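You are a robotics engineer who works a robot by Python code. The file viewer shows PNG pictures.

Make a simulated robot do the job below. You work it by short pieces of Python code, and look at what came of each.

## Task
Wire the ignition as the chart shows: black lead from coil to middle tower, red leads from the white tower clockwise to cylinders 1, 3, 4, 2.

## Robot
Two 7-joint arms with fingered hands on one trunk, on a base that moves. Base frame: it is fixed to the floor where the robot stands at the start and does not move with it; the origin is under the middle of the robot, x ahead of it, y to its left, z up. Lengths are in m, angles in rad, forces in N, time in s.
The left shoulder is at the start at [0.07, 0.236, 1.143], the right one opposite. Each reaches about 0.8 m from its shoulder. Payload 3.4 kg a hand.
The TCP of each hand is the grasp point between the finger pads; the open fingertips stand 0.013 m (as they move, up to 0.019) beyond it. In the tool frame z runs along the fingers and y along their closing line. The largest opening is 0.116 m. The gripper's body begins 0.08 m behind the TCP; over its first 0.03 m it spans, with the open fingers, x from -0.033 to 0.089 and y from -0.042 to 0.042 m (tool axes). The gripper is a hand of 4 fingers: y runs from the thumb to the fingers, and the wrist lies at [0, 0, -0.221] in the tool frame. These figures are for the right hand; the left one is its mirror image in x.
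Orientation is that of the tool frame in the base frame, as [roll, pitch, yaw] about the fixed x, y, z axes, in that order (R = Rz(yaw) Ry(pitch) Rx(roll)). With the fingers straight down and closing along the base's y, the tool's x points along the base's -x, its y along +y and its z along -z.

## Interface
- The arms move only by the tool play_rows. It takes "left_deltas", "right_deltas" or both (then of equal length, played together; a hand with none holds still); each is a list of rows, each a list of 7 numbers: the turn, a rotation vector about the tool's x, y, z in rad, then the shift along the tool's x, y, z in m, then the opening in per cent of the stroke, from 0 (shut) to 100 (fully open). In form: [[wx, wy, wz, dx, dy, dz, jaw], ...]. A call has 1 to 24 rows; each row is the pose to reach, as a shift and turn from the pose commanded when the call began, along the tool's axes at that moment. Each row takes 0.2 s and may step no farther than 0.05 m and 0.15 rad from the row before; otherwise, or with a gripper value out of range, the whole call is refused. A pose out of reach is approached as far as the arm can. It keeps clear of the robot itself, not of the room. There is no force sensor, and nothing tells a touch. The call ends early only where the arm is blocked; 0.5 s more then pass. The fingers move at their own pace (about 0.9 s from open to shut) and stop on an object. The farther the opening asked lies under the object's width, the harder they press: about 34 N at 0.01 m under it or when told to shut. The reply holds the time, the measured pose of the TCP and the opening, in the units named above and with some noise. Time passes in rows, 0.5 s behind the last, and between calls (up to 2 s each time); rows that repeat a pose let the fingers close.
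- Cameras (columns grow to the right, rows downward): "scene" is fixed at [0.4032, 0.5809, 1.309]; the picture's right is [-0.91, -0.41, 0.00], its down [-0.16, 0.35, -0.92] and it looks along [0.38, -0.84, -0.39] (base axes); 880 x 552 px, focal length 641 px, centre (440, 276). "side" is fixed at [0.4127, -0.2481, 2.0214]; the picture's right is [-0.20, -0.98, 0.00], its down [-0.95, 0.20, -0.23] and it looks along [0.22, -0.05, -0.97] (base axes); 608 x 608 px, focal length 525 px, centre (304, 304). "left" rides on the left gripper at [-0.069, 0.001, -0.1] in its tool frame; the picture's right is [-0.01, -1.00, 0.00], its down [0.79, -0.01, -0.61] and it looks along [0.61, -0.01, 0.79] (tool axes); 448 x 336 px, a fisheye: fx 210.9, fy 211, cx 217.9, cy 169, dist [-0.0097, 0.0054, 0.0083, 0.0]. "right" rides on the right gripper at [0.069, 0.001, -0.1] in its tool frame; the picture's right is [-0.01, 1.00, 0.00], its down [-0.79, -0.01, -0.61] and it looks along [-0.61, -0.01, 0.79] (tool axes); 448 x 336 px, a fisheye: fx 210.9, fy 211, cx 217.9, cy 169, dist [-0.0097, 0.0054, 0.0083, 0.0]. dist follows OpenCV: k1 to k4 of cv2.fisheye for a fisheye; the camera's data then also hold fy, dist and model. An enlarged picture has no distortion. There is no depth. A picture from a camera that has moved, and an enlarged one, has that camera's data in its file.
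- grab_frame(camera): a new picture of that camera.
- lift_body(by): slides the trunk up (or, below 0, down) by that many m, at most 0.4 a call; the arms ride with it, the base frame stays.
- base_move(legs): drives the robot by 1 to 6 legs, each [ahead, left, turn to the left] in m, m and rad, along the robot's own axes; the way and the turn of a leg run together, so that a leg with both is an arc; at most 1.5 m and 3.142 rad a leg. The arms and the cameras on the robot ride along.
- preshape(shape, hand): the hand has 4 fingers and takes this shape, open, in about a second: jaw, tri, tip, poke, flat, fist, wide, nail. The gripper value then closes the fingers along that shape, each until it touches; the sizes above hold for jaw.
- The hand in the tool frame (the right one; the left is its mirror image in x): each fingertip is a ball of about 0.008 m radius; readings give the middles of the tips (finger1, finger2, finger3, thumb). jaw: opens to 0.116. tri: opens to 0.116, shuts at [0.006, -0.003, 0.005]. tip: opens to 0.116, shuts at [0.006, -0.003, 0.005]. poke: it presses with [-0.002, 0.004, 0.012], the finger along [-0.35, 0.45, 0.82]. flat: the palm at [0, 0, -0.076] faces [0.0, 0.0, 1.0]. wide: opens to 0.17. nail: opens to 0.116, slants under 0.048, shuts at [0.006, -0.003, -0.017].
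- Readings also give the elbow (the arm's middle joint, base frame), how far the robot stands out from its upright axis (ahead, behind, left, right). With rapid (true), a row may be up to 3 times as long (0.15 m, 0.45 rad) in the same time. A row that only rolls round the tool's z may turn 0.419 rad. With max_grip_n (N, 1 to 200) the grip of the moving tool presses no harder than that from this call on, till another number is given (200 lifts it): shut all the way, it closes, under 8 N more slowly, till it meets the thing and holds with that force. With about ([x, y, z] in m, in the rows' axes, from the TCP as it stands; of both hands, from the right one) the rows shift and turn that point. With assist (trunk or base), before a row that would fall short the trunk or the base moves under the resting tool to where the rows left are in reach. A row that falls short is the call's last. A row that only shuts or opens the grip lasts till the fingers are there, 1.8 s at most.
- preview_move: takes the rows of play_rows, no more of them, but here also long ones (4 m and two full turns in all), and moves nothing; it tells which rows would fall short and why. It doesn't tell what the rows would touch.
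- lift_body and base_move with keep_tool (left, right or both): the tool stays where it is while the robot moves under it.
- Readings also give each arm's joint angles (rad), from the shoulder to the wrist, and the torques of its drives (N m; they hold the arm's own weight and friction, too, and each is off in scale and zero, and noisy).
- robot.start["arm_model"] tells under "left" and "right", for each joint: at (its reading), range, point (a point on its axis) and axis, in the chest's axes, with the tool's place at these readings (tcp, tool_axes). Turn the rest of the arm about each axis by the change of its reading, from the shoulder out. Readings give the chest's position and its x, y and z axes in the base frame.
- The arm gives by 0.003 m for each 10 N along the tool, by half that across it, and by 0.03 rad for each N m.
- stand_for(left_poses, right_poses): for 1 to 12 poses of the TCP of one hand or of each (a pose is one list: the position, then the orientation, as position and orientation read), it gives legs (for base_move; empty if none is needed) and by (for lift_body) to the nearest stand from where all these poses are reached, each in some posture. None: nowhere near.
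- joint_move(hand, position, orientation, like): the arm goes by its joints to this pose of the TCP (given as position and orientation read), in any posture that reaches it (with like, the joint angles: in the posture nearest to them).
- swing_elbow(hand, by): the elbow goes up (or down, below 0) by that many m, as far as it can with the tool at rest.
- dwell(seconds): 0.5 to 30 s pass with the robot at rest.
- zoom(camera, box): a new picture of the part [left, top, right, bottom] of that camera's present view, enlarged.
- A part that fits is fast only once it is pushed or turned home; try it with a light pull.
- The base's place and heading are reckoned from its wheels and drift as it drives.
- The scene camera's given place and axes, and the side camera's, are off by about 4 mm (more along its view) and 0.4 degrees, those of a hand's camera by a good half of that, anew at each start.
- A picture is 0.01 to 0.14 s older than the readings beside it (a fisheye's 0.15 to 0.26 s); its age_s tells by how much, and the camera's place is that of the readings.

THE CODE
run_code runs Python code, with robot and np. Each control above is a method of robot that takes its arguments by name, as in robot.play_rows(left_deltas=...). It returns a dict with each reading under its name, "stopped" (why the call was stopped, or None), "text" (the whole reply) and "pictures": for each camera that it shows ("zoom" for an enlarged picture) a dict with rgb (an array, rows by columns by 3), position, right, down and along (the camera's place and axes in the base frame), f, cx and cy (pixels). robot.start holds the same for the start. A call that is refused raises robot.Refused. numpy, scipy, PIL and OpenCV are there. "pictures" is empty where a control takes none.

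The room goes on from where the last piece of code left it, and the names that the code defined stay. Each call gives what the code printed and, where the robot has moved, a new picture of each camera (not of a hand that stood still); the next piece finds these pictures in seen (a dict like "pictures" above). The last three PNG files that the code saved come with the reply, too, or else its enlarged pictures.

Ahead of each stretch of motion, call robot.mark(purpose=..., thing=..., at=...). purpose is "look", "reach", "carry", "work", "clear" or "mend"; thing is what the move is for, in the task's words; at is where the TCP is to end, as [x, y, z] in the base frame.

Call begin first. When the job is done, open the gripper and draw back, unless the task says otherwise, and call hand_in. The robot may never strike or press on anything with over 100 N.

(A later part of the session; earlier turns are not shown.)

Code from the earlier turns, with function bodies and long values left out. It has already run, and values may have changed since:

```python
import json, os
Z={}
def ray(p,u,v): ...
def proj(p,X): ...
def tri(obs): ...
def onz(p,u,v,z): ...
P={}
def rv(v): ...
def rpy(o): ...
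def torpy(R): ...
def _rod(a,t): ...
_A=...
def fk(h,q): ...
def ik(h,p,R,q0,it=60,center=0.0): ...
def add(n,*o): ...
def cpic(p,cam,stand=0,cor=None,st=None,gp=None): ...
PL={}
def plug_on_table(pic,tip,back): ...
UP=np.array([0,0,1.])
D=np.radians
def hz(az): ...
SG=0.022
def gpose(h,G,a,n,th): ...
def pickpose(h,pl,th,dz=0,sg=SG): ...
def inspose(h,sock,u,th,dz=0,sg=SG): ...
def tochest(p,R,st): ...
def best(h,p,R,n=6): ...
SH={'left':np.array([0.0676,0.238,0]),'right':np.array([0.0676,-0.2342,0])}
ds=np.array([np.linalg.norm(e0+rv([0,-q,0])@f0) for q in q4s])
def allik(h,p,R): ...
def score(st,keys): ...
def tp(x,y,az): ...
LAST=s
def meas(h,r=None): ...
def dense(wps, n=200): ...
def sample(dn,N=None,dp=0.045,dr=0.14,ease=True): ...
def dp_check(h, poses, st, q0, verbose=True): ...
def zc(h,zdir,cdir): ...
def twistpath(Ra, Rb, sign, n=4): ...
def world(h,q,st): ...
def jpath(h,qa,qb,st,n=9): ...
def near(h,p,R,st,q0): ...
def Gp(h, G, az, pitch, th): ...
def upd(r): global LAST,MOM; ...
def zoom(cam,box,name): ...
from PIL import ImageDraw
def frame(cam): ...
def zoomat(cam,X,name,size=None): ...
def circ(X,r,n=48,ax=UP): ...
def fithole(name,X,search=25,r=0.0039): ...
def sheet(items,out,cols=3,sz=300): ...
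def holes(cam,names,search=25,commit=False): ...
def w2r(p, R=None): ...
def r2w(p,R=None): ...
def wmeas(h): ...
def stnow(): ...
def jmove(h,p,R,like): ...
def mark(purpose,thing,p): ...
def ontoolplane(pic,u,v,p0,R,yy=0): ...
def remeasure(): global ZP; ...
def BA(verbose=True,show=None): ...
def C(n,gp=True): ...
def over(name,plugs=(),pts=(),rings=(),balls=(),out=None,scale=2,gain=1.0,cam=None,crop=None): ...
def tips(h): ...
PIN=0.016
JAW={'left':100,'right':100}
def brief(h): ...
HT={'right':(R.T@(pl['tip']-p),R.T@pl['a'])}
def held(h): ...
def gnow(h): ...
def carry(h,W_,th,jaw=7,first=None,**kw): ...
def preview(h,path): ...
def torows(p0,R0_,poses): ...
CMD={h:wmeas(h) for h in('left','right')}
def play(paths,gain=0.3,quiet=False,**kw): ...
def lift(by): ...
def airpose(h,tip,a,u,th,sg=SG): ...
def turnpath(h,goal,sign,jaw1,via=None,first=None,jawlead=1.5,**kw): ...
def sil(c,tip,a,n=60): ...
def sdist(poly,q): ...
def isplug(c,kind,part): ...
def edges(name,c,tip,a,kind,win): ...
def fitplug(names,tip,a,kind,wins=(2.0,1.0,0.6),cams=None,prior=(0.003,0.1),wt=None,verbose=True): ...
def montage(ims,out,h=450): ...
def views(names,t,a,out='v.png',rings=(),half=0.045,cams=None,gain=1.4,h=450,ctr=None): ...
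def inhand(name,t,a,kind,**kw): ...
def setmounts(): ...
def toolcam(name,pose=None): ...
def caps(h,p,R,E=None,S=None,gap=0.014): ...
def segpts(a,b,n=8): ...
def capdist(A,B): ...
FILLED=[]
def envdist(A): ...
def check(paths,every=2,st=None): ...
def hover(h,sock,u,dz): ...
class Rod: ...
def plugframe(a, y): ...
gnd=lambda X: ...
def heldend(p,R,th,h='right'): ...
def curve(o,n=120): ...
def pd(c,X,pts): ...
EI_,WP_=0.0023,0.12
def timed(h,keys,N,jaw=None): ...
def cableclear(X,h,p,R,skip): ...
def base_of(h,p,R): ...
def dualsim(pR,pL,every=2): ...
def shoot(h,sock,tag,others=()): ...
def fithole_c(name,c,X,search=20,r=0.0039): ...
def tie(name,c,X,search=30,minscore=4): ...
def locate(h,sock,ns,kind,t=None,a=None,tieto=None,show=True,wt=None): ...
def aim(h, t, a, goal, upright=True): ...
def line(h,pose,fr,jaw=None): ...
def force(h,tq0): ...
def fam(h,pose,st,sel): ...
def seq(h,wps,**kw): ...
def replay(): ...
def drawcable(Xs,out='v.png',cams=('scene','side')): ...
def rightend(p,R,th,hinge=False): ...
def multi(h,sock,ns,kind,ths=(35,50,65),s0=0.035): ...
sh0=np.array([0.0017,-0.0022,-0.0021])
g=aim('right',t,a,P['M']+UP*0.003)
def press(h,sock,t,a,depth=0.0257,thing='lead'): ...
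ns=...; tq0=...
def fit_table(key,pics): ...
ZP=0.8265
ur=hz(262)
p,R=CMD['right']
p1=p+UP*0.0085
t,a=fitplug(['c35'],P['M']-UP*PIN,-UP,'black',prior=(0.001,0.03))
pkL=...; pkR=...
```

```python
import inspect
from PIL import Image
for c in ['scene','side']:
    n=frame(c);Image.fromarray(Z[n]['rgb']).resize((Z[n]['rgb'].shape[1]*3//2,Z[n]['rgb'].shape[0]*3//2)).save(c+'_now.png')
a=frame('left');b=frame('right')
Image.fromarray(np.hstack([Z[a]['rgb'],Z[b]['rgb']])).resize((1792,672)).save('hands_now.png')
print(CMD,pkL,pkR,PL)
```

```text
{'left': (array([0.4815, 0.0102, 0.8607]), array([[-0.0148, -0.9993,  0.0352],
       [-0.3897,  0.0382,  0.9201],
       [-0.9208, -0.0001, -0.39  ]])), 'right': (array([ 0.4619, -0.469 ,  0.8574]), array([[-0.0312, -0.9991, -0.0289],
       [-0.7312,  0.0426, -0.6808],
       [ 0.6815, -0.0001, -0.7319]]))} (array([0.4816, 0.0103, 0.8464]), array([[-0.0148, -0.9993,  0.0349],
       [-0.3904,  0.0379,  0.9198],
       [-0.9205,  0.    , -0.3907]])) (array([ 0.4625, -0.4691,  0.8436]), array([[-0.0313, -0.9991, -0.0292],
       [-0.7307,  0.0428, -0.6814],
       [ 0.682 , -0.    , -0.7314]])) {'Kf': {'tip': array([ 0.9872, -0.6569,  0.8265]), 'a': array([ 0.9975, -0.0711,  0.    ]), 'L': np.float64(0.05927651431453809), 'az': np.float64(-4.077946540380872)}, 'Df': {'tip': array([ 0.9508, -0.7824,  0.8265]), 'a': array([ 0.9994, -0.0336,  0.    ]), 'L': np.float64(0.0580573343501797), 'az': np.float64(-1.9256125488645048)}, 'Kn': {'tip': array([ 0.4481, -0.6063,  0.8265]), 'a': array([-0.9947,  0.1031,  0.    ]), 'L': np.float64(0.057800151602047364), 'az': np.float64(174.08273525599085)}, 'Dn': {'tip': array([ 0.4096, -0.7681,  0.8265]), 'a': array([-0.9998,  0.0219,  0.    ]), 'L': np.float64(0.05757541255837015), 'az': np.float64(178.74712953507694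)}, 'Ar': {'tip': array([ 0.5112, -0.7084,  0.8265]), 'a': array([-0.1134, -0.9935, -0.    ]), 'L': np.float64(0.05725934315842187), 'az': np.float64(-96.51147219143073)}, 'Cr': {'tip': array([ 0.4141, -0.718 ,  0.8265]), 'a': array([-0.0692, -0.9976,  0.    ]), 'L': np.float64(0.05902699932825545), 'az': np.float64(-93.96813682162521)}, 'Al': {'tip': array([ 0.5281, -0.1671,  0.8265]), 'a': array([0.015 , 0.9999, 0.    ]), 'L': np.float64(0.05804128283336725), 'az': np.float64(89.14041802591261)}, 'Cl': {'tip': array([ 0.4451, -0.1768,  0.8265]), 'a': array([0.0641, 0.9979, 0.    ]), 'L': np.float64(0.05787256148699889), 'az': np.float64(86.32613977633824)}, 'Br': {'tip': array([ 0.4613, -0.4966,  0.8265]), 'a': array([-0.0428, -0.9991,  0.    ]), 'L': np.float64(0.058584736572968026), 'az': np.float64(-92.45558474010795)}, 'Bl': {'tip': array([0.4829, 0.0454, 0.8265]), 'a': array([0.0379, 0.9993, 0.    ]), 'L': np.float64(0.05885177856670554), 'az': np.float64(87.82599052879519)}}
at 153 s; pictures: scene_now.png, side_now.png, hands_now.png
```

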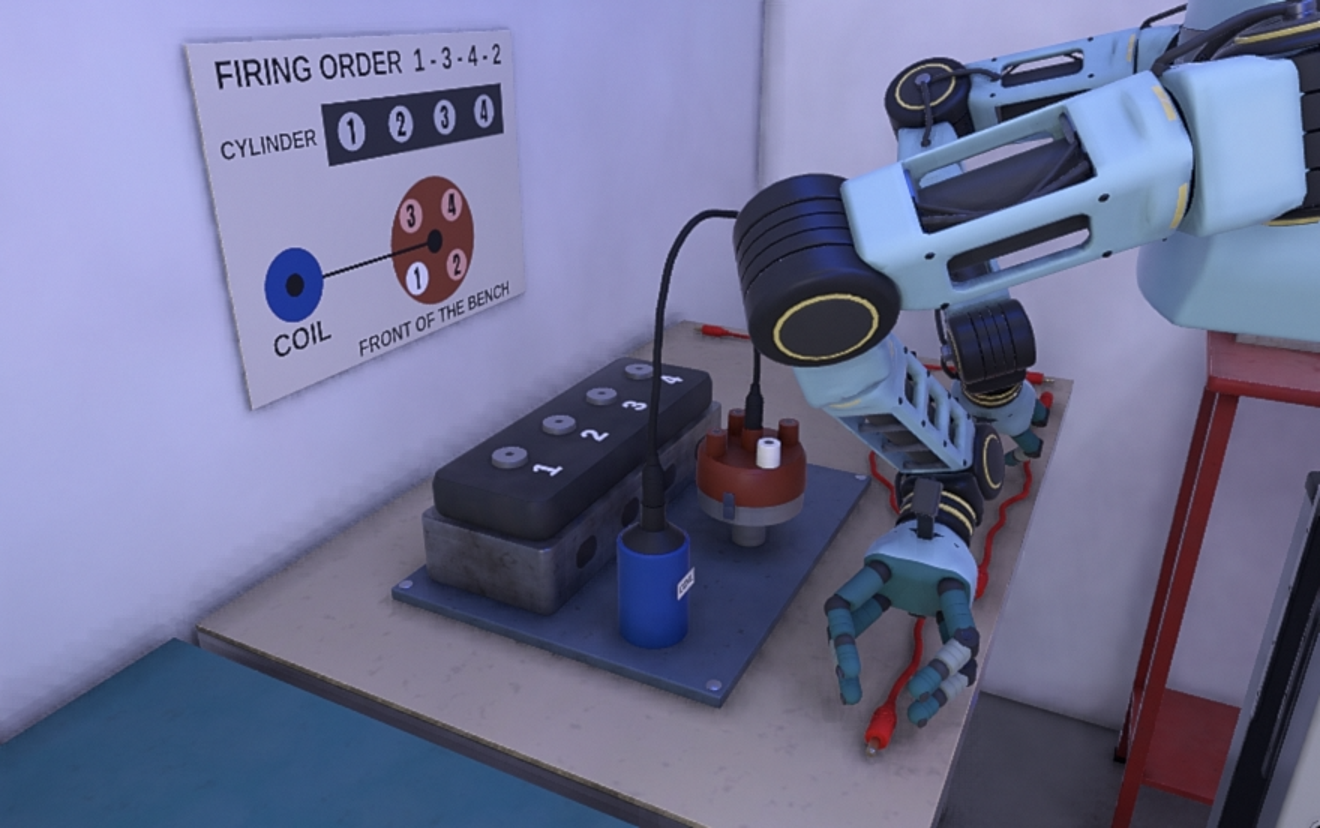

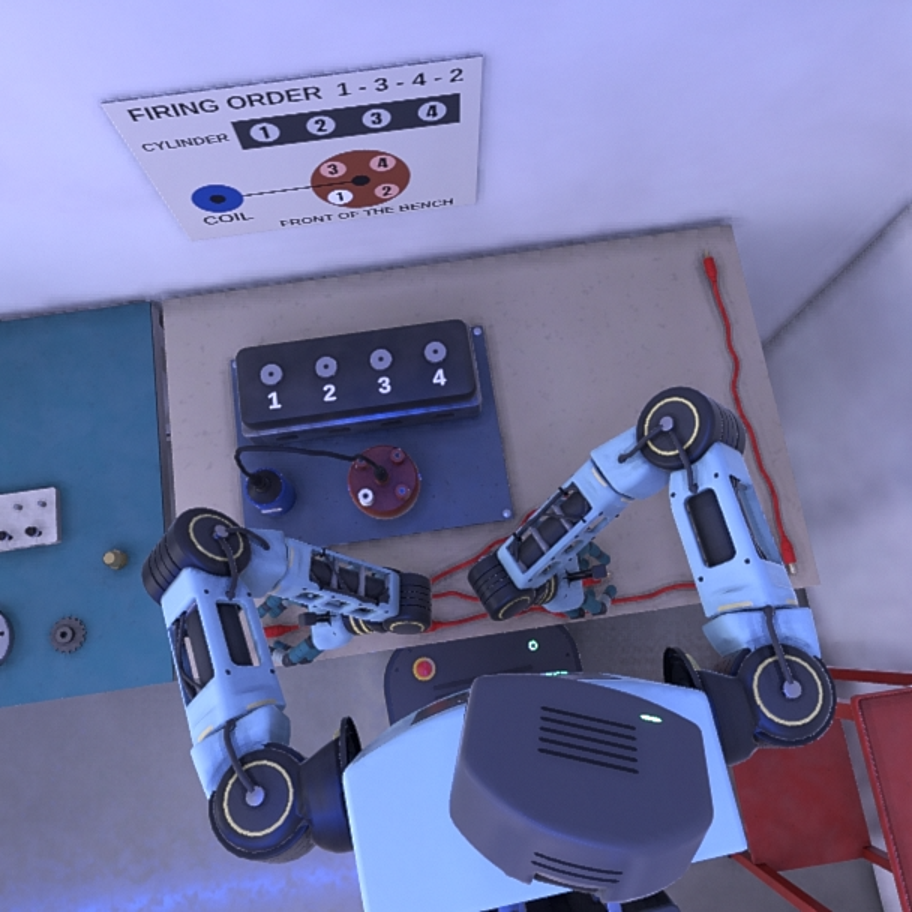

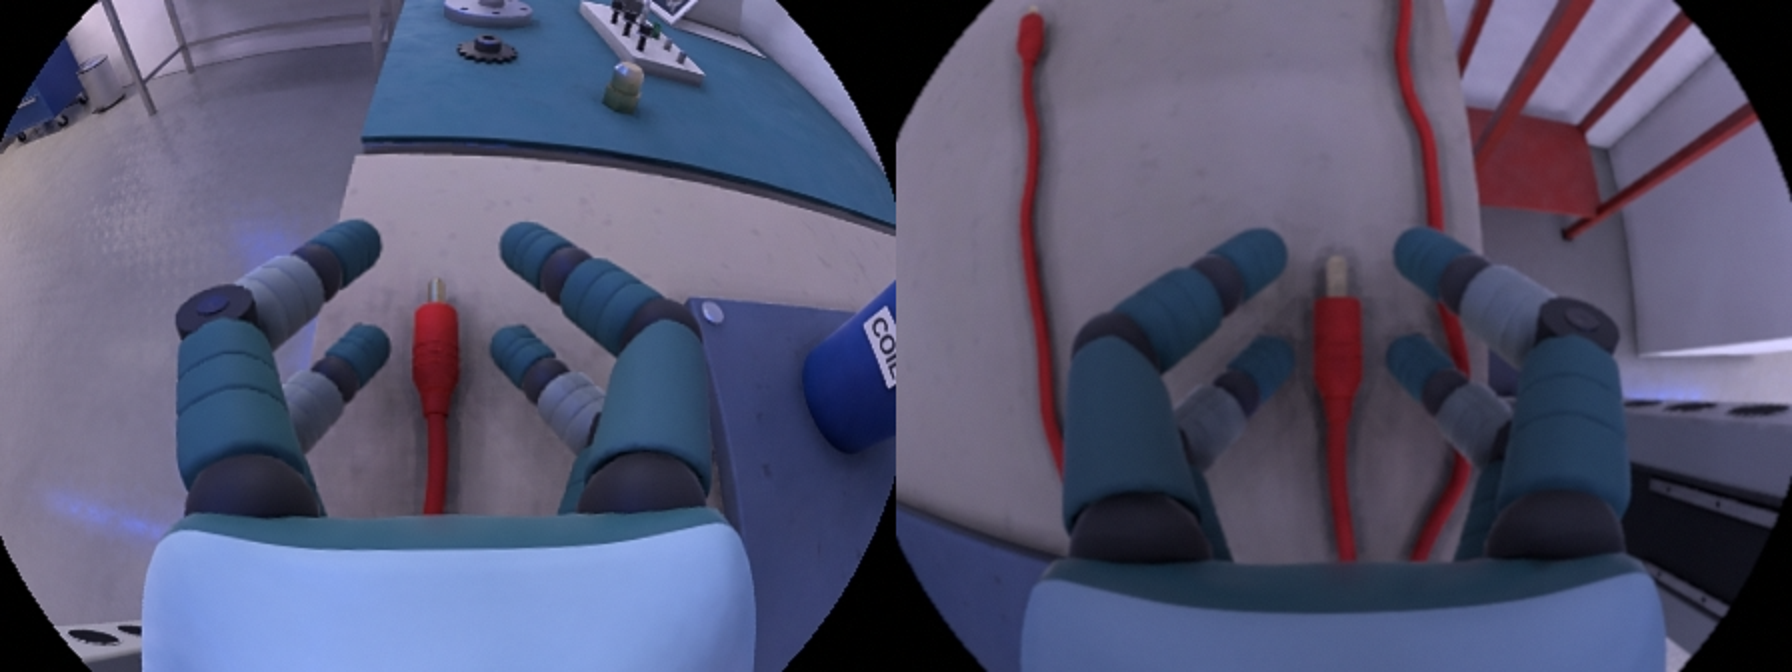

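```python
res={}
for h,key,pk in(('left','Bl',pkL),('right','Br',pkR)):
    p,R=CMD[h];pl=PL[key];n=h[0]+'B0'
    zoomat(h,pl['tip']-0.025*pl['a'],n,130);os.remove(n+'.png')
    c=toolcam(n,CMD[h])
    t,a=fitplug([n],pl['tip'],pl['a'],'red',cams={n:c},wins=(3,1.5,0.8),prior=(0.003,0.1))
    # slide along the ray onto the bench height
    m=t-0.025*a;o=c['position'];k=(ZP-o[2])/(m[2]-o[2]);m2=o+k*(m-o)
    print(h,'diff',(t-pl['tip']).round(4),'on bench plane',(m2-(pl['tip']-0.025*pl['a'])).round(4),np.degrees(np.arctan2(a[1],a[0])).round(1),pl['az'], 'meas',wmeas(h)[0]-p)
    res[h]=(t,a,c,n)
    views([n],t,a,out=h+'_v.png',cams={n:c})
zoomat('scene',np.array([0.48,0.0,0.84]),'cB0')
t,a=fit_table('Bl',['cB0'])
```

```text
plug tip [0.4832 0.0467 0.8324] axis [0.0636 0.9633 0.2607] n {'lB0': 34} med 0.33
left diff [0.0002 0.0013 0.0059] on bench plane [-0.0004  0.0018  0.    ] 86.2 87.82599052879519 meas [-0.0001 -0.0002  0.0005]
plug tip [ 0.4601 -0.4968  0.8254] axis [-0.0382 -0.9992  0.0133] n {'rB0': 158} med 0.32
right diff [-0.0012 -0.0002 -0.0011] on bench plane [-0.0013  0.      0.    ] -92.2 -92.45558474010795 meas [-0.0015  0.0004 -0.0005]
plug tip [0.4831 0.0439 0.8253] axis [0.037  0.9992 0.0158] n {'cB0': 100} med 0.61
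Bl [ 0.0002 -0.0015 -0.0011] 87.9 87.8
at 153 s; pictures: left_v.png, right_v.png, cB0.png
```

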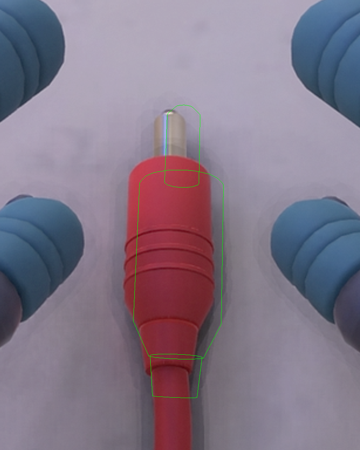

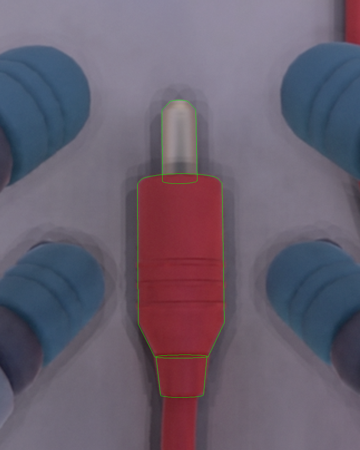

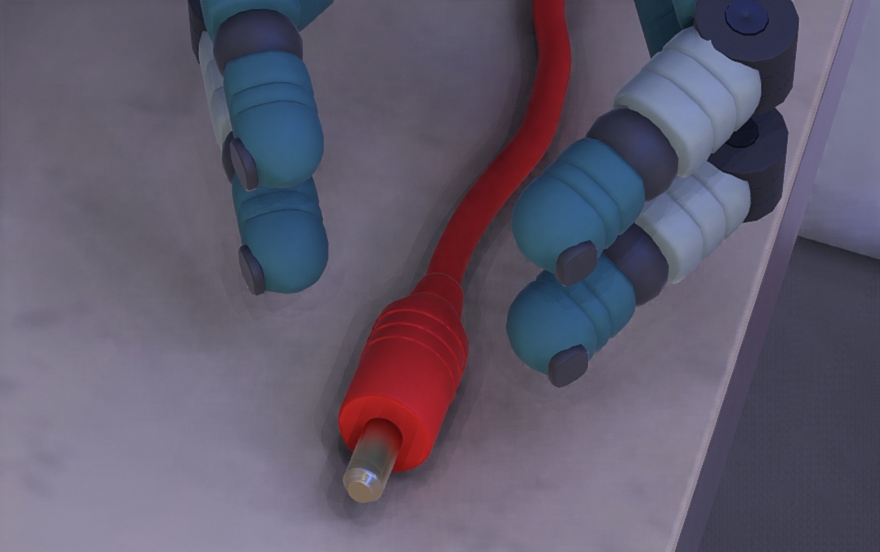

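```python
h='left';pl=PL['Bl'];n='lB0';c=toolcam(n,CMD[h])
t,a=fitplug([n],pl['tip']+[-0.002,0.001,0],pl['a'],'red',cams={n:c},wins=(2,1.0,0.6),prior=(0.002,0.03))
m=t-0.025*a;o=c['position'];k=(ZP-o[2])/(m[2]-o[2]);m2=o+k*(m-o)
print(h,'diff',(t-pl['tip']).round(4),'on bench plane',(m2-(pl['tip']-0.025*pl['a'])).round(4),np.degrees(np.arctan2(a[1],a[0])).round(1))
views([n],t,a,cams={n:c})
print(LAST['left_fingertips'],LAST['right_fingertips'])
print(SG,PIN)
```

```text
plug tip [0.4804 0.0506 0.8244] axis [ 0.0366  0.9987 -0.0341] n {'lB0': 146} med 0.16
left diff [-0.0025  0.0051 -0.0021] on bench plane [-0.0025  0.0044  0.    ] 87.9
[[-0.0193, 0.0249, 0.0057], [0.019, 0.0234, 0.0045], [0.0193, -0.0246, 0.0054], [-0.019, -0.024, 0.0053]] [[0.0185, 0.0218, 0.0049], [-0.0192, 0.0227, 0.0056], [-0.0189, -0.0223, 0.0055], [0.019, -0.0224, 0.004]]
0.022 0.016
at 153 s; pictures: v.png
```

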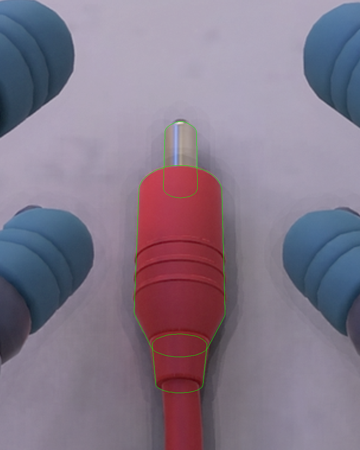

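```python
p,R=CMD['left'];c=C('cB0');im=Image.fromarray(Z['cB0']['rgb']).copy();d=ImageDraw.Draw(im)
tips=np.array([[-0.019,0.0242,0.005],[0.019,0.0242,0.005],[0.019,-0.0242,0.005],[-0.019,-0.0242,0.005]])
for off,col in(([0,0,0],'yellow'),([0.0025,-0.005,0.001],'lime')):
  for q in tips:
    X=p+R@q+off;uv=proj(c,X);r=0.008*c['f']/((X-c['position'])@c['along'])
    d.ellipse([uv[0]-r,uv[1]-r,uv[0]+r,uv[1]+r],outline=col)
im.save('v.png')
```

```text
at 153 s; pictures: v.png
```

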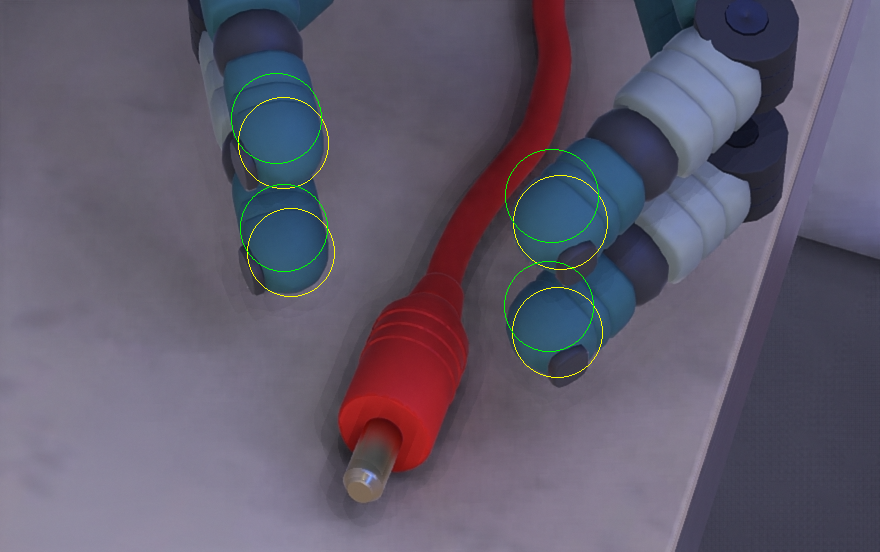

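```python
ims=[]
for h,key in(('left','Bl'),('right','Br')):
    p,R=CMD[h];pl=PL[key];n='s'+key+'0';zoomat('side',pl['tip']-0.02*pl['a']+UP*0.01,n,70);os.remove(n+'.png');c=C(n)
    im=over(n,[(pl['tip'],pl['a'])],out='none',scale=1,gain=1.3);d=ImageDraw.Draw(im)
    g=0.0242 if h=='left' else 0.0223
    for q in np.array([[-0.019,g,0.005],[0.019,g,0.005],[0.019,-g,0.005],[-0.019,-g,0.005]]):
        X=p+R@q;uv=proj(c,X);r=0.008*c['f']/((X-c['position'])@c['along'])
        d.ellipse([uv[0]-r,uv[1]-r,uv[0]+r,uv[1]+r],outline='yellow')
    ims.append(im)
montage(ims,'v.png',700)
```

```text
at 153 s; pictures: v.png
```

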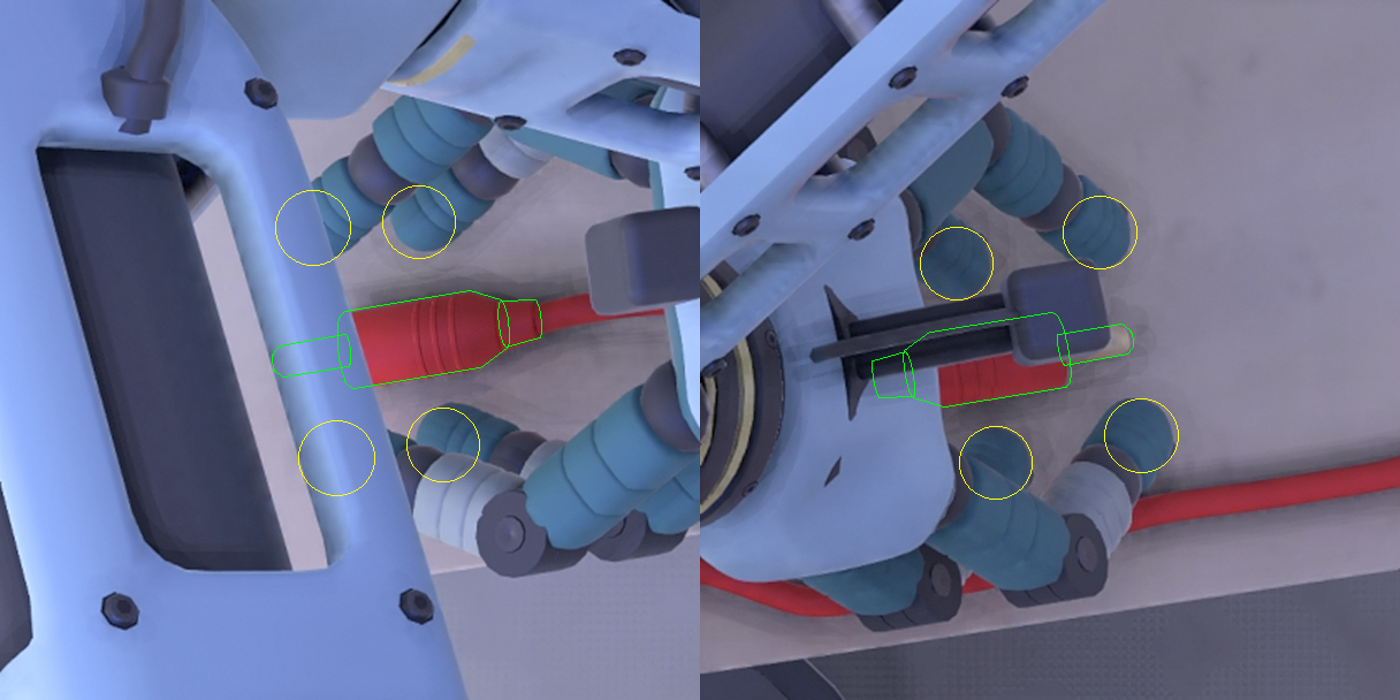

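```python
gL=(pkL[0]+[-0.002,0.0025,0.0008],pkL[1]);gR=(pkR[0]+[-0.0008,-0.0005,0.0005],pkR[1])
mark('reach','red lead for cylinder 1',gR[0])
pl_=line('left',gL,[0.6,1,1])+[(*gL,0)];pr_=line('right',gR,[0.6,1,1])+[(*gR,0)]
r=play({'left':pl_,'right':pr_},gain=0)
for h,key,th in(('left','Bl',67),('right','Br',43)):
    p,R=CMD[h];n=h[0]+'B1';sg=1 if h=='right' else -1
    a=np.array([sg*np.cos(D(th)),0,np.sin(D(th))]);t=np.array([-0.019*sg,0,0.005])+a*0.038
    zoomat(h,p+R@(t-0.025*a),n,130);os.remove(n+'.png')
    HT[h]=inhand(n,t,a,'red',wins=(2.5,1.2,0.6),prior=(0.002,0.05))
    views([n],*HT[h],out=h+'_v.png',cams={n:toolcam(n)})
zoomat('scene',np.array([0.48,0.02,0.84]),'cB1')
```

```text
err [-0.0008  0.0015  0.0024] [ 0.0026 -0.0007  0.0013]
left t 156.2 p [0.4788 0.0142 0.8496] rpy [-3.14   1.172 -1.606] gap 0.0048 q [ 1.262  0.312 -2.447  1.904  1.211 -1.963 -1.225] tq [8.11, -0.94, 2.79, 1.79, 0.03, -0.33, -0.01] chest z 1.2516
  tips [[-0.0189, 0.0053, 0.0036], [0.019, 0.012, 0.0043], [0.0193, -0.0131, 0.0045], [-0.0187, -0.0035, 0.0022]]
err [0.001  0.002  0.0014] [ 0.0034 -0.0028  0.0011]
right t 156.2 p [ 0.4627 -0.4677  0.8455] rpy [-3.138 -0.747 -1.615] gap 0.005 q [ 1.412  0.129 -2.314  2.007  1.408 -1.639 -1.091] tq [8.94, -0.92, 4.15, 1.5, 0.11, 0.49, 0.0] chest z 1.2516
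  tips [[0.0183, 0.0042, 0.0033], [-0.0186, 0.0144, 0.0034], [-0.0187, -0.0118, 0.0041], [0.0188, -0.0036, 0.0019]]
plug tip [0.0076 0.0011 0.0426] axis [-0.3328  0.0046  0.943 ] n {'lB1': 101} med 0.12
grip s 0.0233 toward camera -0.0018 lateral 0.0009 theta 70.6
plug tip [ 0.0081 -0.001   0.0302] axis [ 0.742  -0.0676  0.667 ] n {'rB1': 49} med 0.73
grip s 0.0209 toward camera -0.0006 lateral 0.0015 theta 42.0
at 156 s; pictures: scene, right, left, side, left_v.png, right_v.png, cB1.png
```

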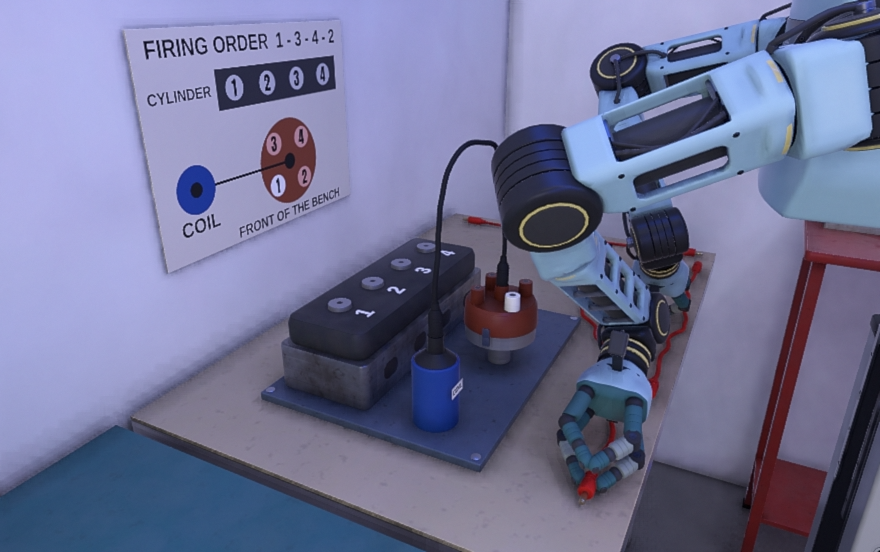

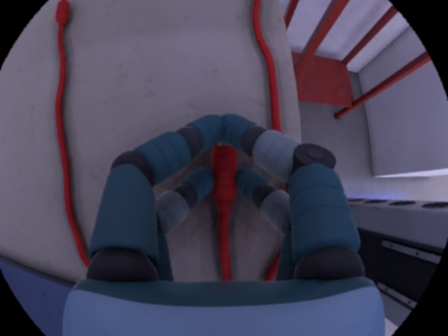

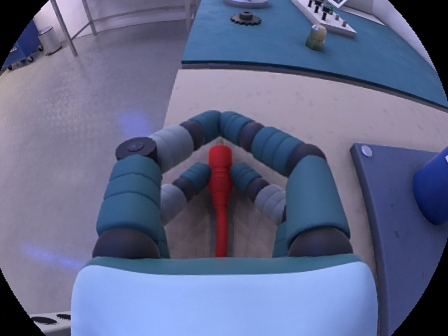

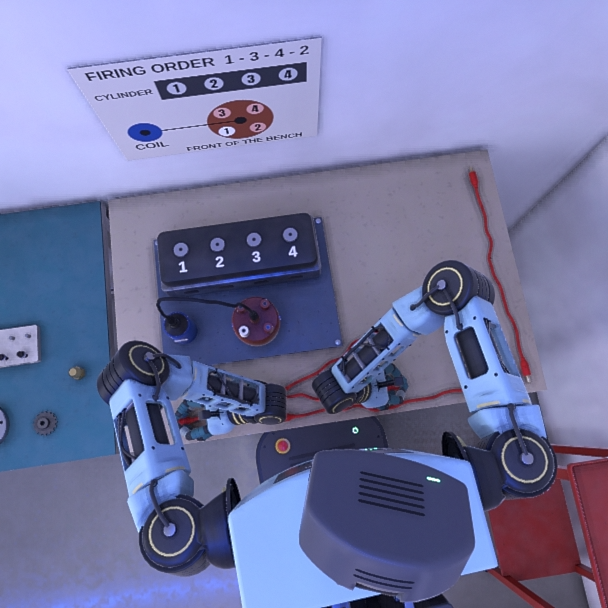

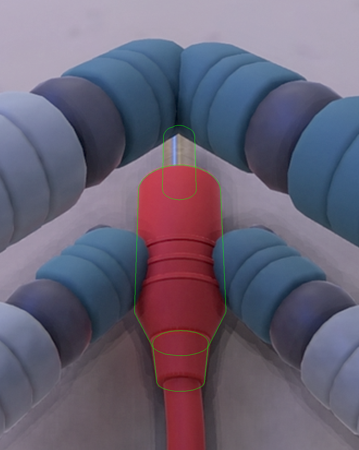

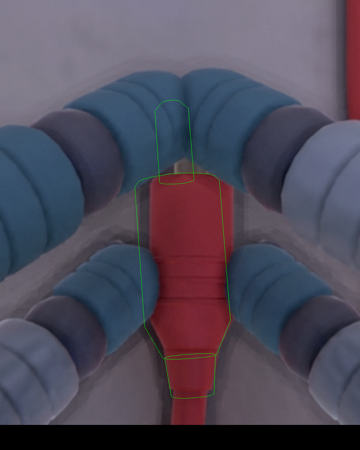

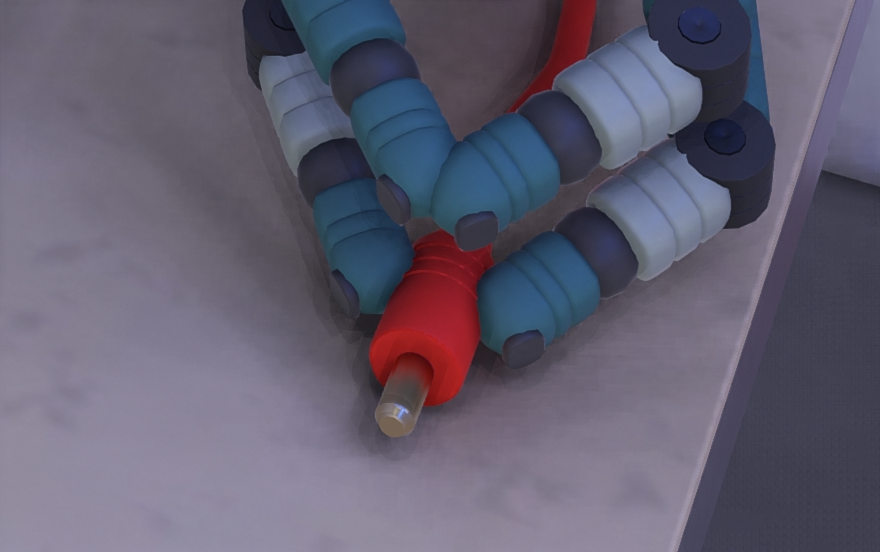

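```python
h='right';th=43;a=np.array([np.cos(D(th)),0,np.sin(D(th))]);t=np.array([-0.019,0.0025,0.005])+a*0.038
HT[h]=inhand('rB1',t,a,'red',wins=(1.5,1.0,0.6),prior=(0.002,0.04));views(['rB1'],*HT[h],cams={'rB1':toolcam('rB1')})
print(gnow('left'),gnow('right'),np.linalg.norm(gnow('left')-gnow('right')))
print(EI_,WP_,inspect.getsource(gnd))
print({k:v.round(4) for k,v in P.items()})
print(SH,stnow())
print({h:_A[h]['rg'] for h in _A})
```

```text
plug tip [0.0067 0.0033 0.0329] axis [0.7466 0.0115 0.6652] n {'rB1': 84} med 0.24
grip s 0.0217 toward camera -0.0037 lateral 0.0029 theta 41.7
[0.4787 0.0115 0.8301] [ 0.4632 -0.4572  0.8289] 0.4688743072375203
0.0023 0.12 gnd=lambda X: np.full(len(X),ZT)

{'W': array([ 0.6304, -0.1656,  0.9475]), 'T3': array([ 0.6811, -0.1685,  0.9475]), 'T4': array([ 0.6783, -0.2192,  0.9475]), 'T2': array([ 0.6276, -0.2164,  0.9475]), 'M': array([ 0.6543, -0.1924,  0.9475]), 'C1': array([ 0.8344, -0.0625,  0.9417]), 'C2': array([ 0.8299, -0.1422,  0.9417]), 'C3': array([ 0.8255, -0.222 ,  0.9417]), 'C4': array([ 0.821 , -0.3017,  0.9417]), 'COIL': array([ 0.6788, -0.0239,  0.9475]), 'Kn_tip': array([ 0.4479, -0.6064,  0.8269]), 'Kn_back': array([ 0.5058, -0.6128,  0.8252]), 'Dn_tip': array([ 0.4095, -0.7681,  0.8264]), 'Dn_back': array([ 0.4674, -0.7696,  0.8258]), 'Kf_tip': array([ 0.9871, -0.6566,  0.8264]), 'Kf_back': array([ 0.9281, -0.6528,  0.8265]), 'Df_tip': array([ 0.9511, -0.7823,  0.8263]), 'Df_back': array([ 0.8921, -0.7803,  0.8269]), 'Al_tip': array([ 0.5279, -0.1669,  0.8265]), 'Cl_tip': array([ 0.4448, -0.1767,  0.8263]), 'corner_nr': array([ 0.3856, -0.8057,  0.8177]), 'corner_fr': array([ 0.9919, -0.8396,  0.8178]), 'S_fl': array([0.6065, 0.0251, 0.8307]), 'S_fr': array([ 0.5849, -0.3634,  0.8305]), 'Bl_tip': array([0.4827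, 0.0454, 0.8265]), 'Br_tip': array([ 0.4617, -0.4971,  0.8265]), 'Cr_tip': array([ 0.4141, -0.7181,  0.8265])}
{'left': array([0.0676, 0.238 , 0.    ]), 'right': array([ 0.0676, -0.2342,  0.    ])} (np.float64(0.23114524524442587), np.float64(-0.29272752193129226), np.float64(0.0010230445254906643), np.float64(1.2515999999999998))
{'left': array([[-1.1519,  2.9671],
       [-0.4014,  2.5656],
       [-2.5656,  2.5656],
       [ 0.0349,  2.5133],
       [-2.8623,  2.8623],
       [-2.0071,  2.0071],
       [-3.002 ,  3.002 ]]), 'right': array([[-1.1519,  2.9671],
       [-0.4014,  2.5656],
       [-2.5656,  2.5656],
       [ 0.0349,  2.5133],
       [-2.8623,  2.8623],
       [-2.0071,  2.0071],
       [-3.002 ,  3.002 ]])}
at 156 s; pictures: v.png
```

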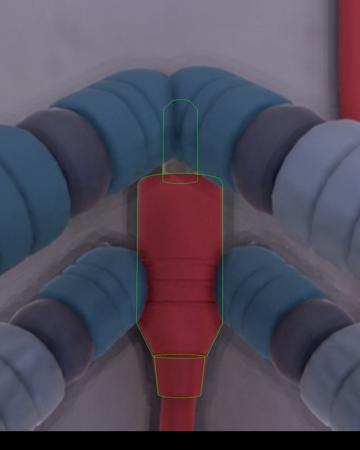

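```python
def seated(s0,s1,tw=0,lean=(0,0,0),rod=None):
    A,B=P[s0]+UP*0.0425,P[s1]+UP*0.0425;d=B-A;d[2]=0;L=np.linalg.norm(d);d/=L;y=np.cross(UP,d)
    r=rod or Rod(EI_,WP_);F0=plugframe(UP,y);lean=np.array(lean,float)
    if rod is None: r.init([A,A+UP*0.08+lean*0.3,(A+B)/2+UP*0.18+lean,B+UP*0.08+lean*0.3,B,B-UP*0.0585],F0)
    o=r.solve(A,F0,end=dict(G=B-UP*0.0225,R=rv(UP*D(tw))@plugframe(-UP,y)));return o,r
oK,rK=seated('COIL','M');XK=curve(oK);print(XK[:,2].max())
drawcable([XK])
```

```text
1.1565891704914426
at 156 s; pictures: v.png
```

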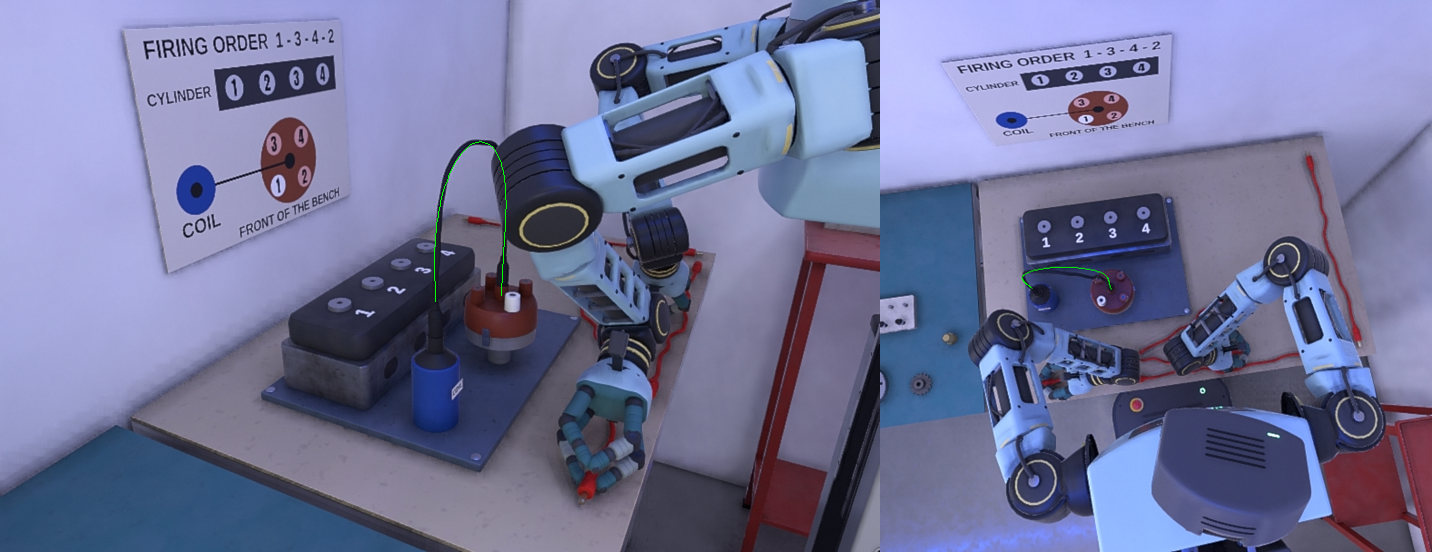

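```python
ARCH={'K':XK}
def cdist(X,Y): return float(np.linalg.norm(X[:,None]-Y[None],axis=2).min()-0.007)
def armarch(h,p,R,j,E=None,S=None,arch=None):
    A=caps(h,p,R,E,S,gap=0.014 if j<10 else 0.008+j*0.00058);best=(9,)
    for k,X in (arch or ARCH).items():
        for c in A:
            d=np.linalg.norm(X[:,None]-segpts(c[1],c[2],max(3,int(np.linalg.norm(c[1]-c[2])/0.01)))[None],axis=2).min()-c[3]-0.0035
            if d<best[0]:best=(round(float(d),3),c[0],k)
    return best
def sim2(pl,pr,rod,sy,every=2,ground=None):
    outs=[]
    for k in sorted(set(list(range(0,len(pl),every))+[len(pl)-1])):
        x0,F0=base_of('left',*pl[k][:2]);p,R=pr[k][:2];t,a=p+R@HT['right'][0],R@HT['right'][1]
        o=rod.solve(x0,F0,end=dict(G=t-0.036*a,R=plugframe(a,sy*R[:,1])),ground=ground);X=curve(o);outs.append(o)
        print(k,'pivot L %.3f R %.3f'%(o['M0']@pl[k][1][:,1],o['M1']@R[:,1]),'F %.2f'%np.linalg.norm(o['F1']),'apex',X[X[:,2].argmax()].round(2),'arch',{n:round(cdist(X,Y),3) for n,Y in ARCH.items()},armarch('left',*pl[k]),armarch('right',*pr[k]),'own',cableclear(X,'left',*pl[k][:2],(6,0)),cableclear(X,'right',*pr[k][:2],(0,20)))
    return outs
def Gh(h,G,az,pitch):  # like Gp, with the measured hold
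    t,a=HT[h];c=np.array([1.,0,0])*(1 if h=='right' else -1);n=c-a*(a@c);n/=np.linalg.norm(n);Rt=np.array([a,n,np.cross(a,n)]).T
    aw=hz(az)*np.cos(D(pitch))-UP*np.sin(D(pitch));nw=UP*np.cos(D(pitch))+hz(az)*np.sin(D(pitch));R=np.array([aw,nw,np.cross(aw,nw)]).T@Rt.T
    return np.array(G,float)-R@(t-0.038*a),R
HT['left']=(np.array([0.019,0,0.005])+0.039*np.array([-np.cos(D(68)),0,np.sin(D(68))])+[0.001,0.0008,0],np.array([-np.cos(D(68)),0,np.sin(D(68))]))
K1=[(0.2,[0.480,0.005,0.872],[0.466,-0.447,0.872],20,88,-92),(0.4,[0.485,0.002,0.915],[0.474,-0.416,0.915],38,88,-92),(0.6,[0.495,0.005,0.96],[0.485,-0.358,0.96],56,88,-92),(0.8,[0.515,0.015,1.0],[0.50,-0.277,1.0],74,88,-93),(1.0,[0.55,0.03,1.04],[0.52,-0.21,1.035],88,86,-96)]
N=16
pl1=timed('left',[(k[0],*Gh('left',k[1],k[4],k[3])) for k in K1],N);pr1=timed('right',[(k[0],*Gh('right',k[2],k[5],k[3])) for k in K1],N)
check({'left':pl1,'right':pr1})
rodB=Rod(EI_,WP_);x0,F0=base_of('left',*CMD['left']);p,R=CMD['right'];e=p+R@HT['right'][0]
rodB.init([x0,(x0+e)/2+UP*0.01,e],F0);sy=np.sign(R[:,1]@CMD['left'][1][:,1]);print(sy)
oo=sim2(pl1,pr1,rodB,sy,every=1,ground=gnd)
```

```text
left max step 0.018 0.111
right max step 0.031 0.124
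0 l [0.48 0.01 0.86] (0.09, 0.07) (0.0097, 'tip', 'table') r [ 0.46 -0.47  0.85] (0.25, 0.08) (0.0103, 'tip', 'table') arms (0.037, 'wrist', 'wrist') span 0.48
2 l [0.48 0.01 0.88] (0.16, 0.13) (0.0401, 'tip', 'table') r [ 0.47 -0.47  0.88] (0.18, 0.13) (0.0423, 'tip', 'table') arms (0.099, 'wrist', 'wrist') span 0.48
4 l [0.48 0.01 0.91] (0.07, 0.14) (0.0691, 'tip', 'table') r [ 0.47 -0.45  0.91] (0.03, 0.11) (0.0712, 'tip', 'table') arms (0.162, 'wrist', 'wrist') span 0.47
6 l [0.49 0.02 0.94] None (0.0982, 'tip', 'table') r [ 0.48 -0.43  0.93] None (0.0996, 'tip', 'table') arms (0.222, 'wrist', 'wrist') span 0.45
8 l [0.49 0.02 0.96] None (0.1146, 'prox', 'coilbody') r [ 0.49 -0.39  0.96] None (0.1218, 'tip', 'table') arms (0.277, 'wrist', 'wrist') span 0.41
10 l [0.51 0.03 0.99] None (0.115, 'prox', 'plugCOIL') r [ 0.49 -0.34  0.98] None (0.1411, 'tip', 'table') arms (0.295, 'box', 'box') span 0.37
12 l [0.52 0.04 1.01] (0.07, 0.15) (0.1132, 'prox', 'plugCOIL') r [ 0.5  -0.29  1.  ] None (0.1162, 'tip', 'T2') arms (0.267, 'tip', 'tip') span 0.32
14 l [0.55 0.05 1.03] (0.25, 0.11) (0.1137, 'prox', 'plugCOIL') r [ 0.52 -0.24  1.02] (0.05, 0.08) (0.1045, 'tip', 'T2') arms (0.234, 'tip', 'tip') span 0.29
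15 l [0.55 0.05 1.04] (0.21, 0.05) (0.1148, 'prox', 'plugCOIL') r [ 0.52 -0.23  1.02] (0.06, 0.04) (0.1013, 'tip', 'T2') arms (0.228, 'tip', 'tip') span 0.28
left [ 2.11  1.83 -2.06  2.21  1.81 -1.56 -2.79] [0.27 0.22 1.22]
right [ 1.49  0.74 -1.81  2.45  0.96 -0.67 -1.11] [ 0.52 -0.69  1.23]
1.0
0 pivot L -0.022 R 0.010 F 2.66 apex [ 0.48 -0.03  0.84] arch {'K': 0.202} (0.117, 'wrist', 'K') (0.165, 'wrist', 'K') own (0.009, 'box') (0.032, 'tip')
1 pivot L -0.023 R 0.020 F 0.33 apex [ 0.48 -0.04  0.86] arch {'K': 0.2} (0.117, 'wrist', 'K') (0.178, 'wrist', 'K') own (0.018, 'box') (0.031, 'tip')
2 pivot L -0.025 R 0.023 F 0.47 apex [ 0.48 -0.05  0.88] arch {'K': 0.193} (0.118, 'wrist', 'K') (0.194, 'wrist', 'K') own (0.023, 'box') (0.031, 'tip')
3 pivot L -0.024 R 0.024 F 0.58 apex [ 0.48 -0.05  0.9 ] arch {'K': 0.187} (0.12, 'wrist', 'K') (0.209, 'wrist', 'K') own (0.026, 'box') (0.031, 'tip')
4 pivot L -0.002 R 0.002 F 0.53 apex [ 0.48 -0.21  0.97] arch {'K': 0.171} (0.123, 'wrist', 'K') (0.221, 'wrist', 'K') own (0.005, 'box') (0.03, 'tip')
5 pivot L -0.002 R 0.002 F 0.49 apex [ 0.48 -0.21  0.99] arch {'K': 0.169} (0.123, 'wrist', 'K') (0.231, 'wrist', 'K') own (0.006, 'box') (0.03, 'tip')
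6 pivot L -0.002 R 0.002 F 0.45 apex [ 0.48 -0.2   1.02] arch {'K': 0.166} (0.12, 'wrist', 'K') (0.239, 'prox', 'K') own (0.007, 'box') (0.03, 'tip')
7 pivot L -0.002 R 0.001 F 0.43 apex [ 0.48 -0.19  1.05] arch {'K': 0.163} (0.118, 'wrist', 'K') (0.225, 'prox', 'K') own (0.007, 'box') (0.03, 'tip')
8 pivot L -0.002 R 0.001 F 0.42 apex [ 0.49 -0.18  1.08] arch {'K': 0.159} (0.12, 'wrist', 'K') (0.207, 'prox', 'K') own (0.008, 'box') (0.03, 'tip')
9 pivot L -0.001 R 0.001 F 0.41 apex [ 0.49 -0.17  1.1 ] arch {'K': 0.156} (0.12, 'prox', 'K') (0.188, 'prox', 'K') own (0.008, 'box') (0.03, 'tip')
10 pivot L -0.001 R 0.000 F 0.40 apex [ 0.5  -0.15  1.13] arch {'K': 0.152} (0.115, 'prox', 'K') (0.166, 'prox', 'K') own (0.008, 'box') (0.03, 'tip')
11 pivot L -0.000 R 0.000 F 0.39 apex [ 0.51 -0.14  1.15] arch {'K': 0.148} (0.109, 'prox', 'K') (0.144, 'prox', 'K') own (0.009, 'box') (0.03, 'tip')
12 pivot L -0.001 R 0.000 F 0.39 apex [ 0.51 -0.12  1.17] arch {'K': 0.144} (0.104, 'prox', 'K') (0.125, 'prox', 'K') own (0.01, 'box') (0.03, 'tip')
13 pivot L -0.001 R 0.001 F 0.38 apex [ 0.52 -0.11  1.18] arch {'K': 0.139} (0.097, 'prox', 'K') (0.108, 'prox', 'K') own (0.011, 'box') (0.03, 'tip')
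14 pivot L -0.002 R 0.002 F 0.37 apex [ 0.53 -0.1   1.2 ] arch {'K': 0.132} (0.09, 'prox', 'K') (0.092, 'prox', 'K') own (0.012, 'box') (0.031, 'tip')
15 pivot L -0.003 R 0.002 F 0.37 apex [ 0.54 -0.09  1.21] arch {'K': 0.128} (0.087, 'prox', 'K') (0.086, 'prox', 'K') own (0.013, 'box') (0.031, 'tip')
at 156 s; pictures: none, as the robot has not moved
```

```python
print(ds[0],ds[-1])
def keys1(sp):
    K=[]
    for ph,pit,z,s,xl,yl in sp:
        K.append((ph,[xl,yl,z],[xl-0.016*s/0.469,yl-s,z],pit,88,-92))
    return K
for s1,s2 in((0.463,0.450),(0.460,0.443),(0.465,0.455)):
    K1=keys1([(0.14,13,0.840,s1,0.479,0.009),(0.29,26,0.851,s2,0.480,0.006),(0.45,41,0.863,0.415,0.484,0.003),(0.63,57,0.876,0.36,0.492,0.003),(0.82,74,0.889,0.29,0.505,0.008),(1.0,88,0.90,0.24,0.525,0.02)])
    N=14
    pl1=timed('left',[(k[0],*Gh('left',k[1],k[4],k[3])) for k in K1],N);pr1=timed('right',[(k[0],*Gh('right',k[2],k[5],k[3])) for k in K1],N)
    rodB=Rod(EI_,WP_);rodB.init([x0,(x0+e)/2+UP*0.01,e],F0)
    oo=sim2(pl1[:6],pr1[:6],rodB,sy,every=1,ground=gnd)
check({'left':pl1,'right':pr1})
```

```text
0.5799154755026662 0.21221121046347807
left max step 0.011 0.126
right max step 0.032 0.138
0 pivot L -0.025 R 0.011 F 4.23 apex [ 0.48 -0.03  0.83] arch {'K': 0.203} (0.117, 'wrist', 'K') (0.166, 'wrist', 'K') own (0.008, 'box') (0.033, 'tip')
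1 pivot L -0.023 R 0.019 F 0.49 apex [ 0.48 -0.04  0.85] arch {'K': 0.2} (0.117, 'wrist', 'K') (0.182, 'wrist', 'K') own (0.016, 'box') (0.031, 'tip')
2 pivot L -0.023 R 0.021 F 0.41 apex [ 0.48 -0.06  0.86] arch {'K': 0.198} (0.119, 'wrist', 'K') (0.198, 'wrist', 'K') own (0.021, 'box') (0.031, 'tip')
3 pivot L -0.021 R 0.021 F 0.59 apex [ 0.48 -0.06  0.87] arch {'K': 0.196} (0.122, 'wrist', 'K') (0.213, 'wrist', 'K') own (0.024, 'box') (0.031, 'tip')
4 pivot L -0.006 R 0.005 F 0.50 apex [ 0.47 -0.21  0.92] arch {'K': 0.173} (0.128, 'wrist', 'K') (0.227, 'wrist', 'K') own (0.009, 'box') (0.031, 'tip')
5 pivot L -0.004 R 0.004 F 0.46 apex [ 0.48 -0.21  0.95] arch {'K': 0.171} (0.136, 'wrist', 'K') (0.235, 'wrist', 'K') own (0.008, 'box') (0.031, 'tip')
left max step 0.011 0.126
right max step 0.032 0.138
0 pivot L -0.024 R 0.011 F 3.54 apex [ 0.48 -0.03  0.83] arch {'K': 0.203} (0.117, 'wrist', 'K') (0.166, 'wrist', 'K') own (0.009, 'box') (0.032, 'tip')
1 pivot L -0.022 R 0.020 F 0.33 apex [ 0.48 -0.04  0.84] arch {'K': 0.204} (0.117, 'wrist', 'K') (0.181, 'wrist', 'K') own (0.018, 'box') (0.031, 'tip')
2 pivot L -0.021 R 0.020 F 0.57 apex [ 0.48 -0.05  0.86] arch {'K': 0.2} (0.119, 'wrist', 'K') (0.195, 'wrist', 'K') own (0.022, 'box') (0.031, 'tip')
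3 pivot L -0.015 R 0.015 F 0.58 apex [ 0.49 -0.08  0.87] arch {'K': 0.149} (0.122, 'wrist', 'K') (0.208, 'wrist', 'K') own (0.021, 'box') (0.032, 'tip')
4 pivot L -0.003 R 0.002 F 0.51 apex [ 0.47 -0.21  0.93] arch {'K': 0.173} (0.128, 'wrist', 'K') (0.222, 'wrist', 'K') own (0.006, 'box') (0.03, 'tip')
5 pivot L -0.004 R 0.003 F 0.46 apex [ 0.48 -0.21  0.95] arch {'K': 0.171} (0.136, 'wrist', 'K') (0.234, 'wrist', 'K') own (0.008, 'box') (0.03, 'tip')
left max step 0.011 0.126
right max step 0.032 0.138
0 pivot L -0.030 R 0.012 F 6.23 apex [ 0.48 -0.03  0.83] arch {'K': 0.203} (0.117, 'wrist', 'K') (0.166, 'wrist', 'K') own (0.008, 'box') (0.034, 'tip')
1 pivot L -0.034 R 0.025 F 2.24 apex [ 0.48 -0.05  0.84] arch {'K': 0.197} (0.117, 'wrist', 'K') (0.183, 'wrist', 'K') own (0.015, 'box') (0.032, 'tip')
2 pivot L -0.024 R 0.021 F 0.33 apex [ 0.48 -0.06  0.86] arch {'K': 0.194} (0.119, 'wrist', 'K') (0.2, 'wrist', 'K') own (0.019, 'box') (0.031, 'tip')
3 pivot L -0.018 R 0.017 F 0.57 apex [ 0.48 -0.07  0.87] arch {'K': 0.19} (0.122, 'wrist', 'K') (0.217, 'wrist', 'K') own (0.021, 'box') (0.031, 'tip')
4 pivot L -0.009 R 0.008 F 0.48 apex [ 0.47 -0.21  0.91] arch {'K': 0.174} (0.128, 'wrist', 'K') (0.23, 'wrist', 'K') own (0.012, 'box') (0.031, 'tip')
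5 pivot L -0.005 R 0.004 F 0.45 apex [ 0.48 -0.21  0.95] arch {'K': 0.171} (0.136, 'wrist', 'K') (0.236, 'wrist', 'K') own (0.009, 'box') (0.031, 'tip')
0 l [0.48 0.01 0.85] (0.1, 0.06) (0.0056, 'tip', 'table') r [ 0.46 -0.47  0.85] (0.25, 0.07) (0.0067, 'tip', 'table') arms (0.041, 'wrist', 'wrist') span 0.48
2 l [0.48 0.02 0.86] (0.17, 0.12) (0.019, 'tip', 'table') r [ 0.47 -0.47  0.86] (0.21, 0.13) (0.0216, 'tip', 'table') arms (0.111, 'wrist', 'wrist') span 0.49
4 l [0.48 0.02 0.87] (0.15, 0.15) (0.0304, 'tip', 'table') r [ 0.47 -0.46  0.87] (0.08, 0.12) (0.0323, 'tip', 'table') arms (0.185, 'wrist', 'wrist') span 0.48
6 l [0.49 0.02 0.88] (0.05, 0.17) (0.042, 'tip', 'table') r [ 0.47 -0.42  0.87] (0.05, 0.13) (0.0406, 'tip', 'table') arms (0.246, 'wrist', 'wrist') span 0.44
8 l [0.49 0.02 0.89] (0.04, 0.18) (0.0529, 'tip', 'table') r [ 0.48 -0.37  0.88] (0.07, 0.12) (0.0419, 'tip', 'table') arms (0.294, 'wrist', 'box') span 0.39
10 l [0.51 0.03 0.89] (0.12, 0.2) (0.0598, 'tip', 'table') r [ 0.5  -0.31  0.88] (0.17, 0.11) (0.0432, 'tip', 'table') arms (0.279, 'tip', 'tip') span 0.34
12 l [0.52 0.04 0.9 ] (0.22, 0.18) (0.0613, 'tip', 'table') r [ 0.51 -0.25  0.89] (0.3, 0.1) (0.0454, 'tip', 'table') arms (0.235, 'tip', 'tip') span 0.29
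13 l [0.53 0.04 0.9 ] (0.15, 0.08) (0.0616, 'tip', 'table') r [ 0.52 -0.24  0.89] (0.34, 0.05) (0.0436, 'prox', 'cap') arms (0.227, 'tip', 'tip') span 0.28
left [ 1.68  1.77 -2.18  2.18  1.61 -1.05 -2.86] [0.27 0.22 1.23]
right [ 1.38  0.63 -2.17  2.18  0.5  -0.36 -0.97] [ 0.53 -0.67  1.19]
at 156 s; pictures: none, as the robot has not moved
```

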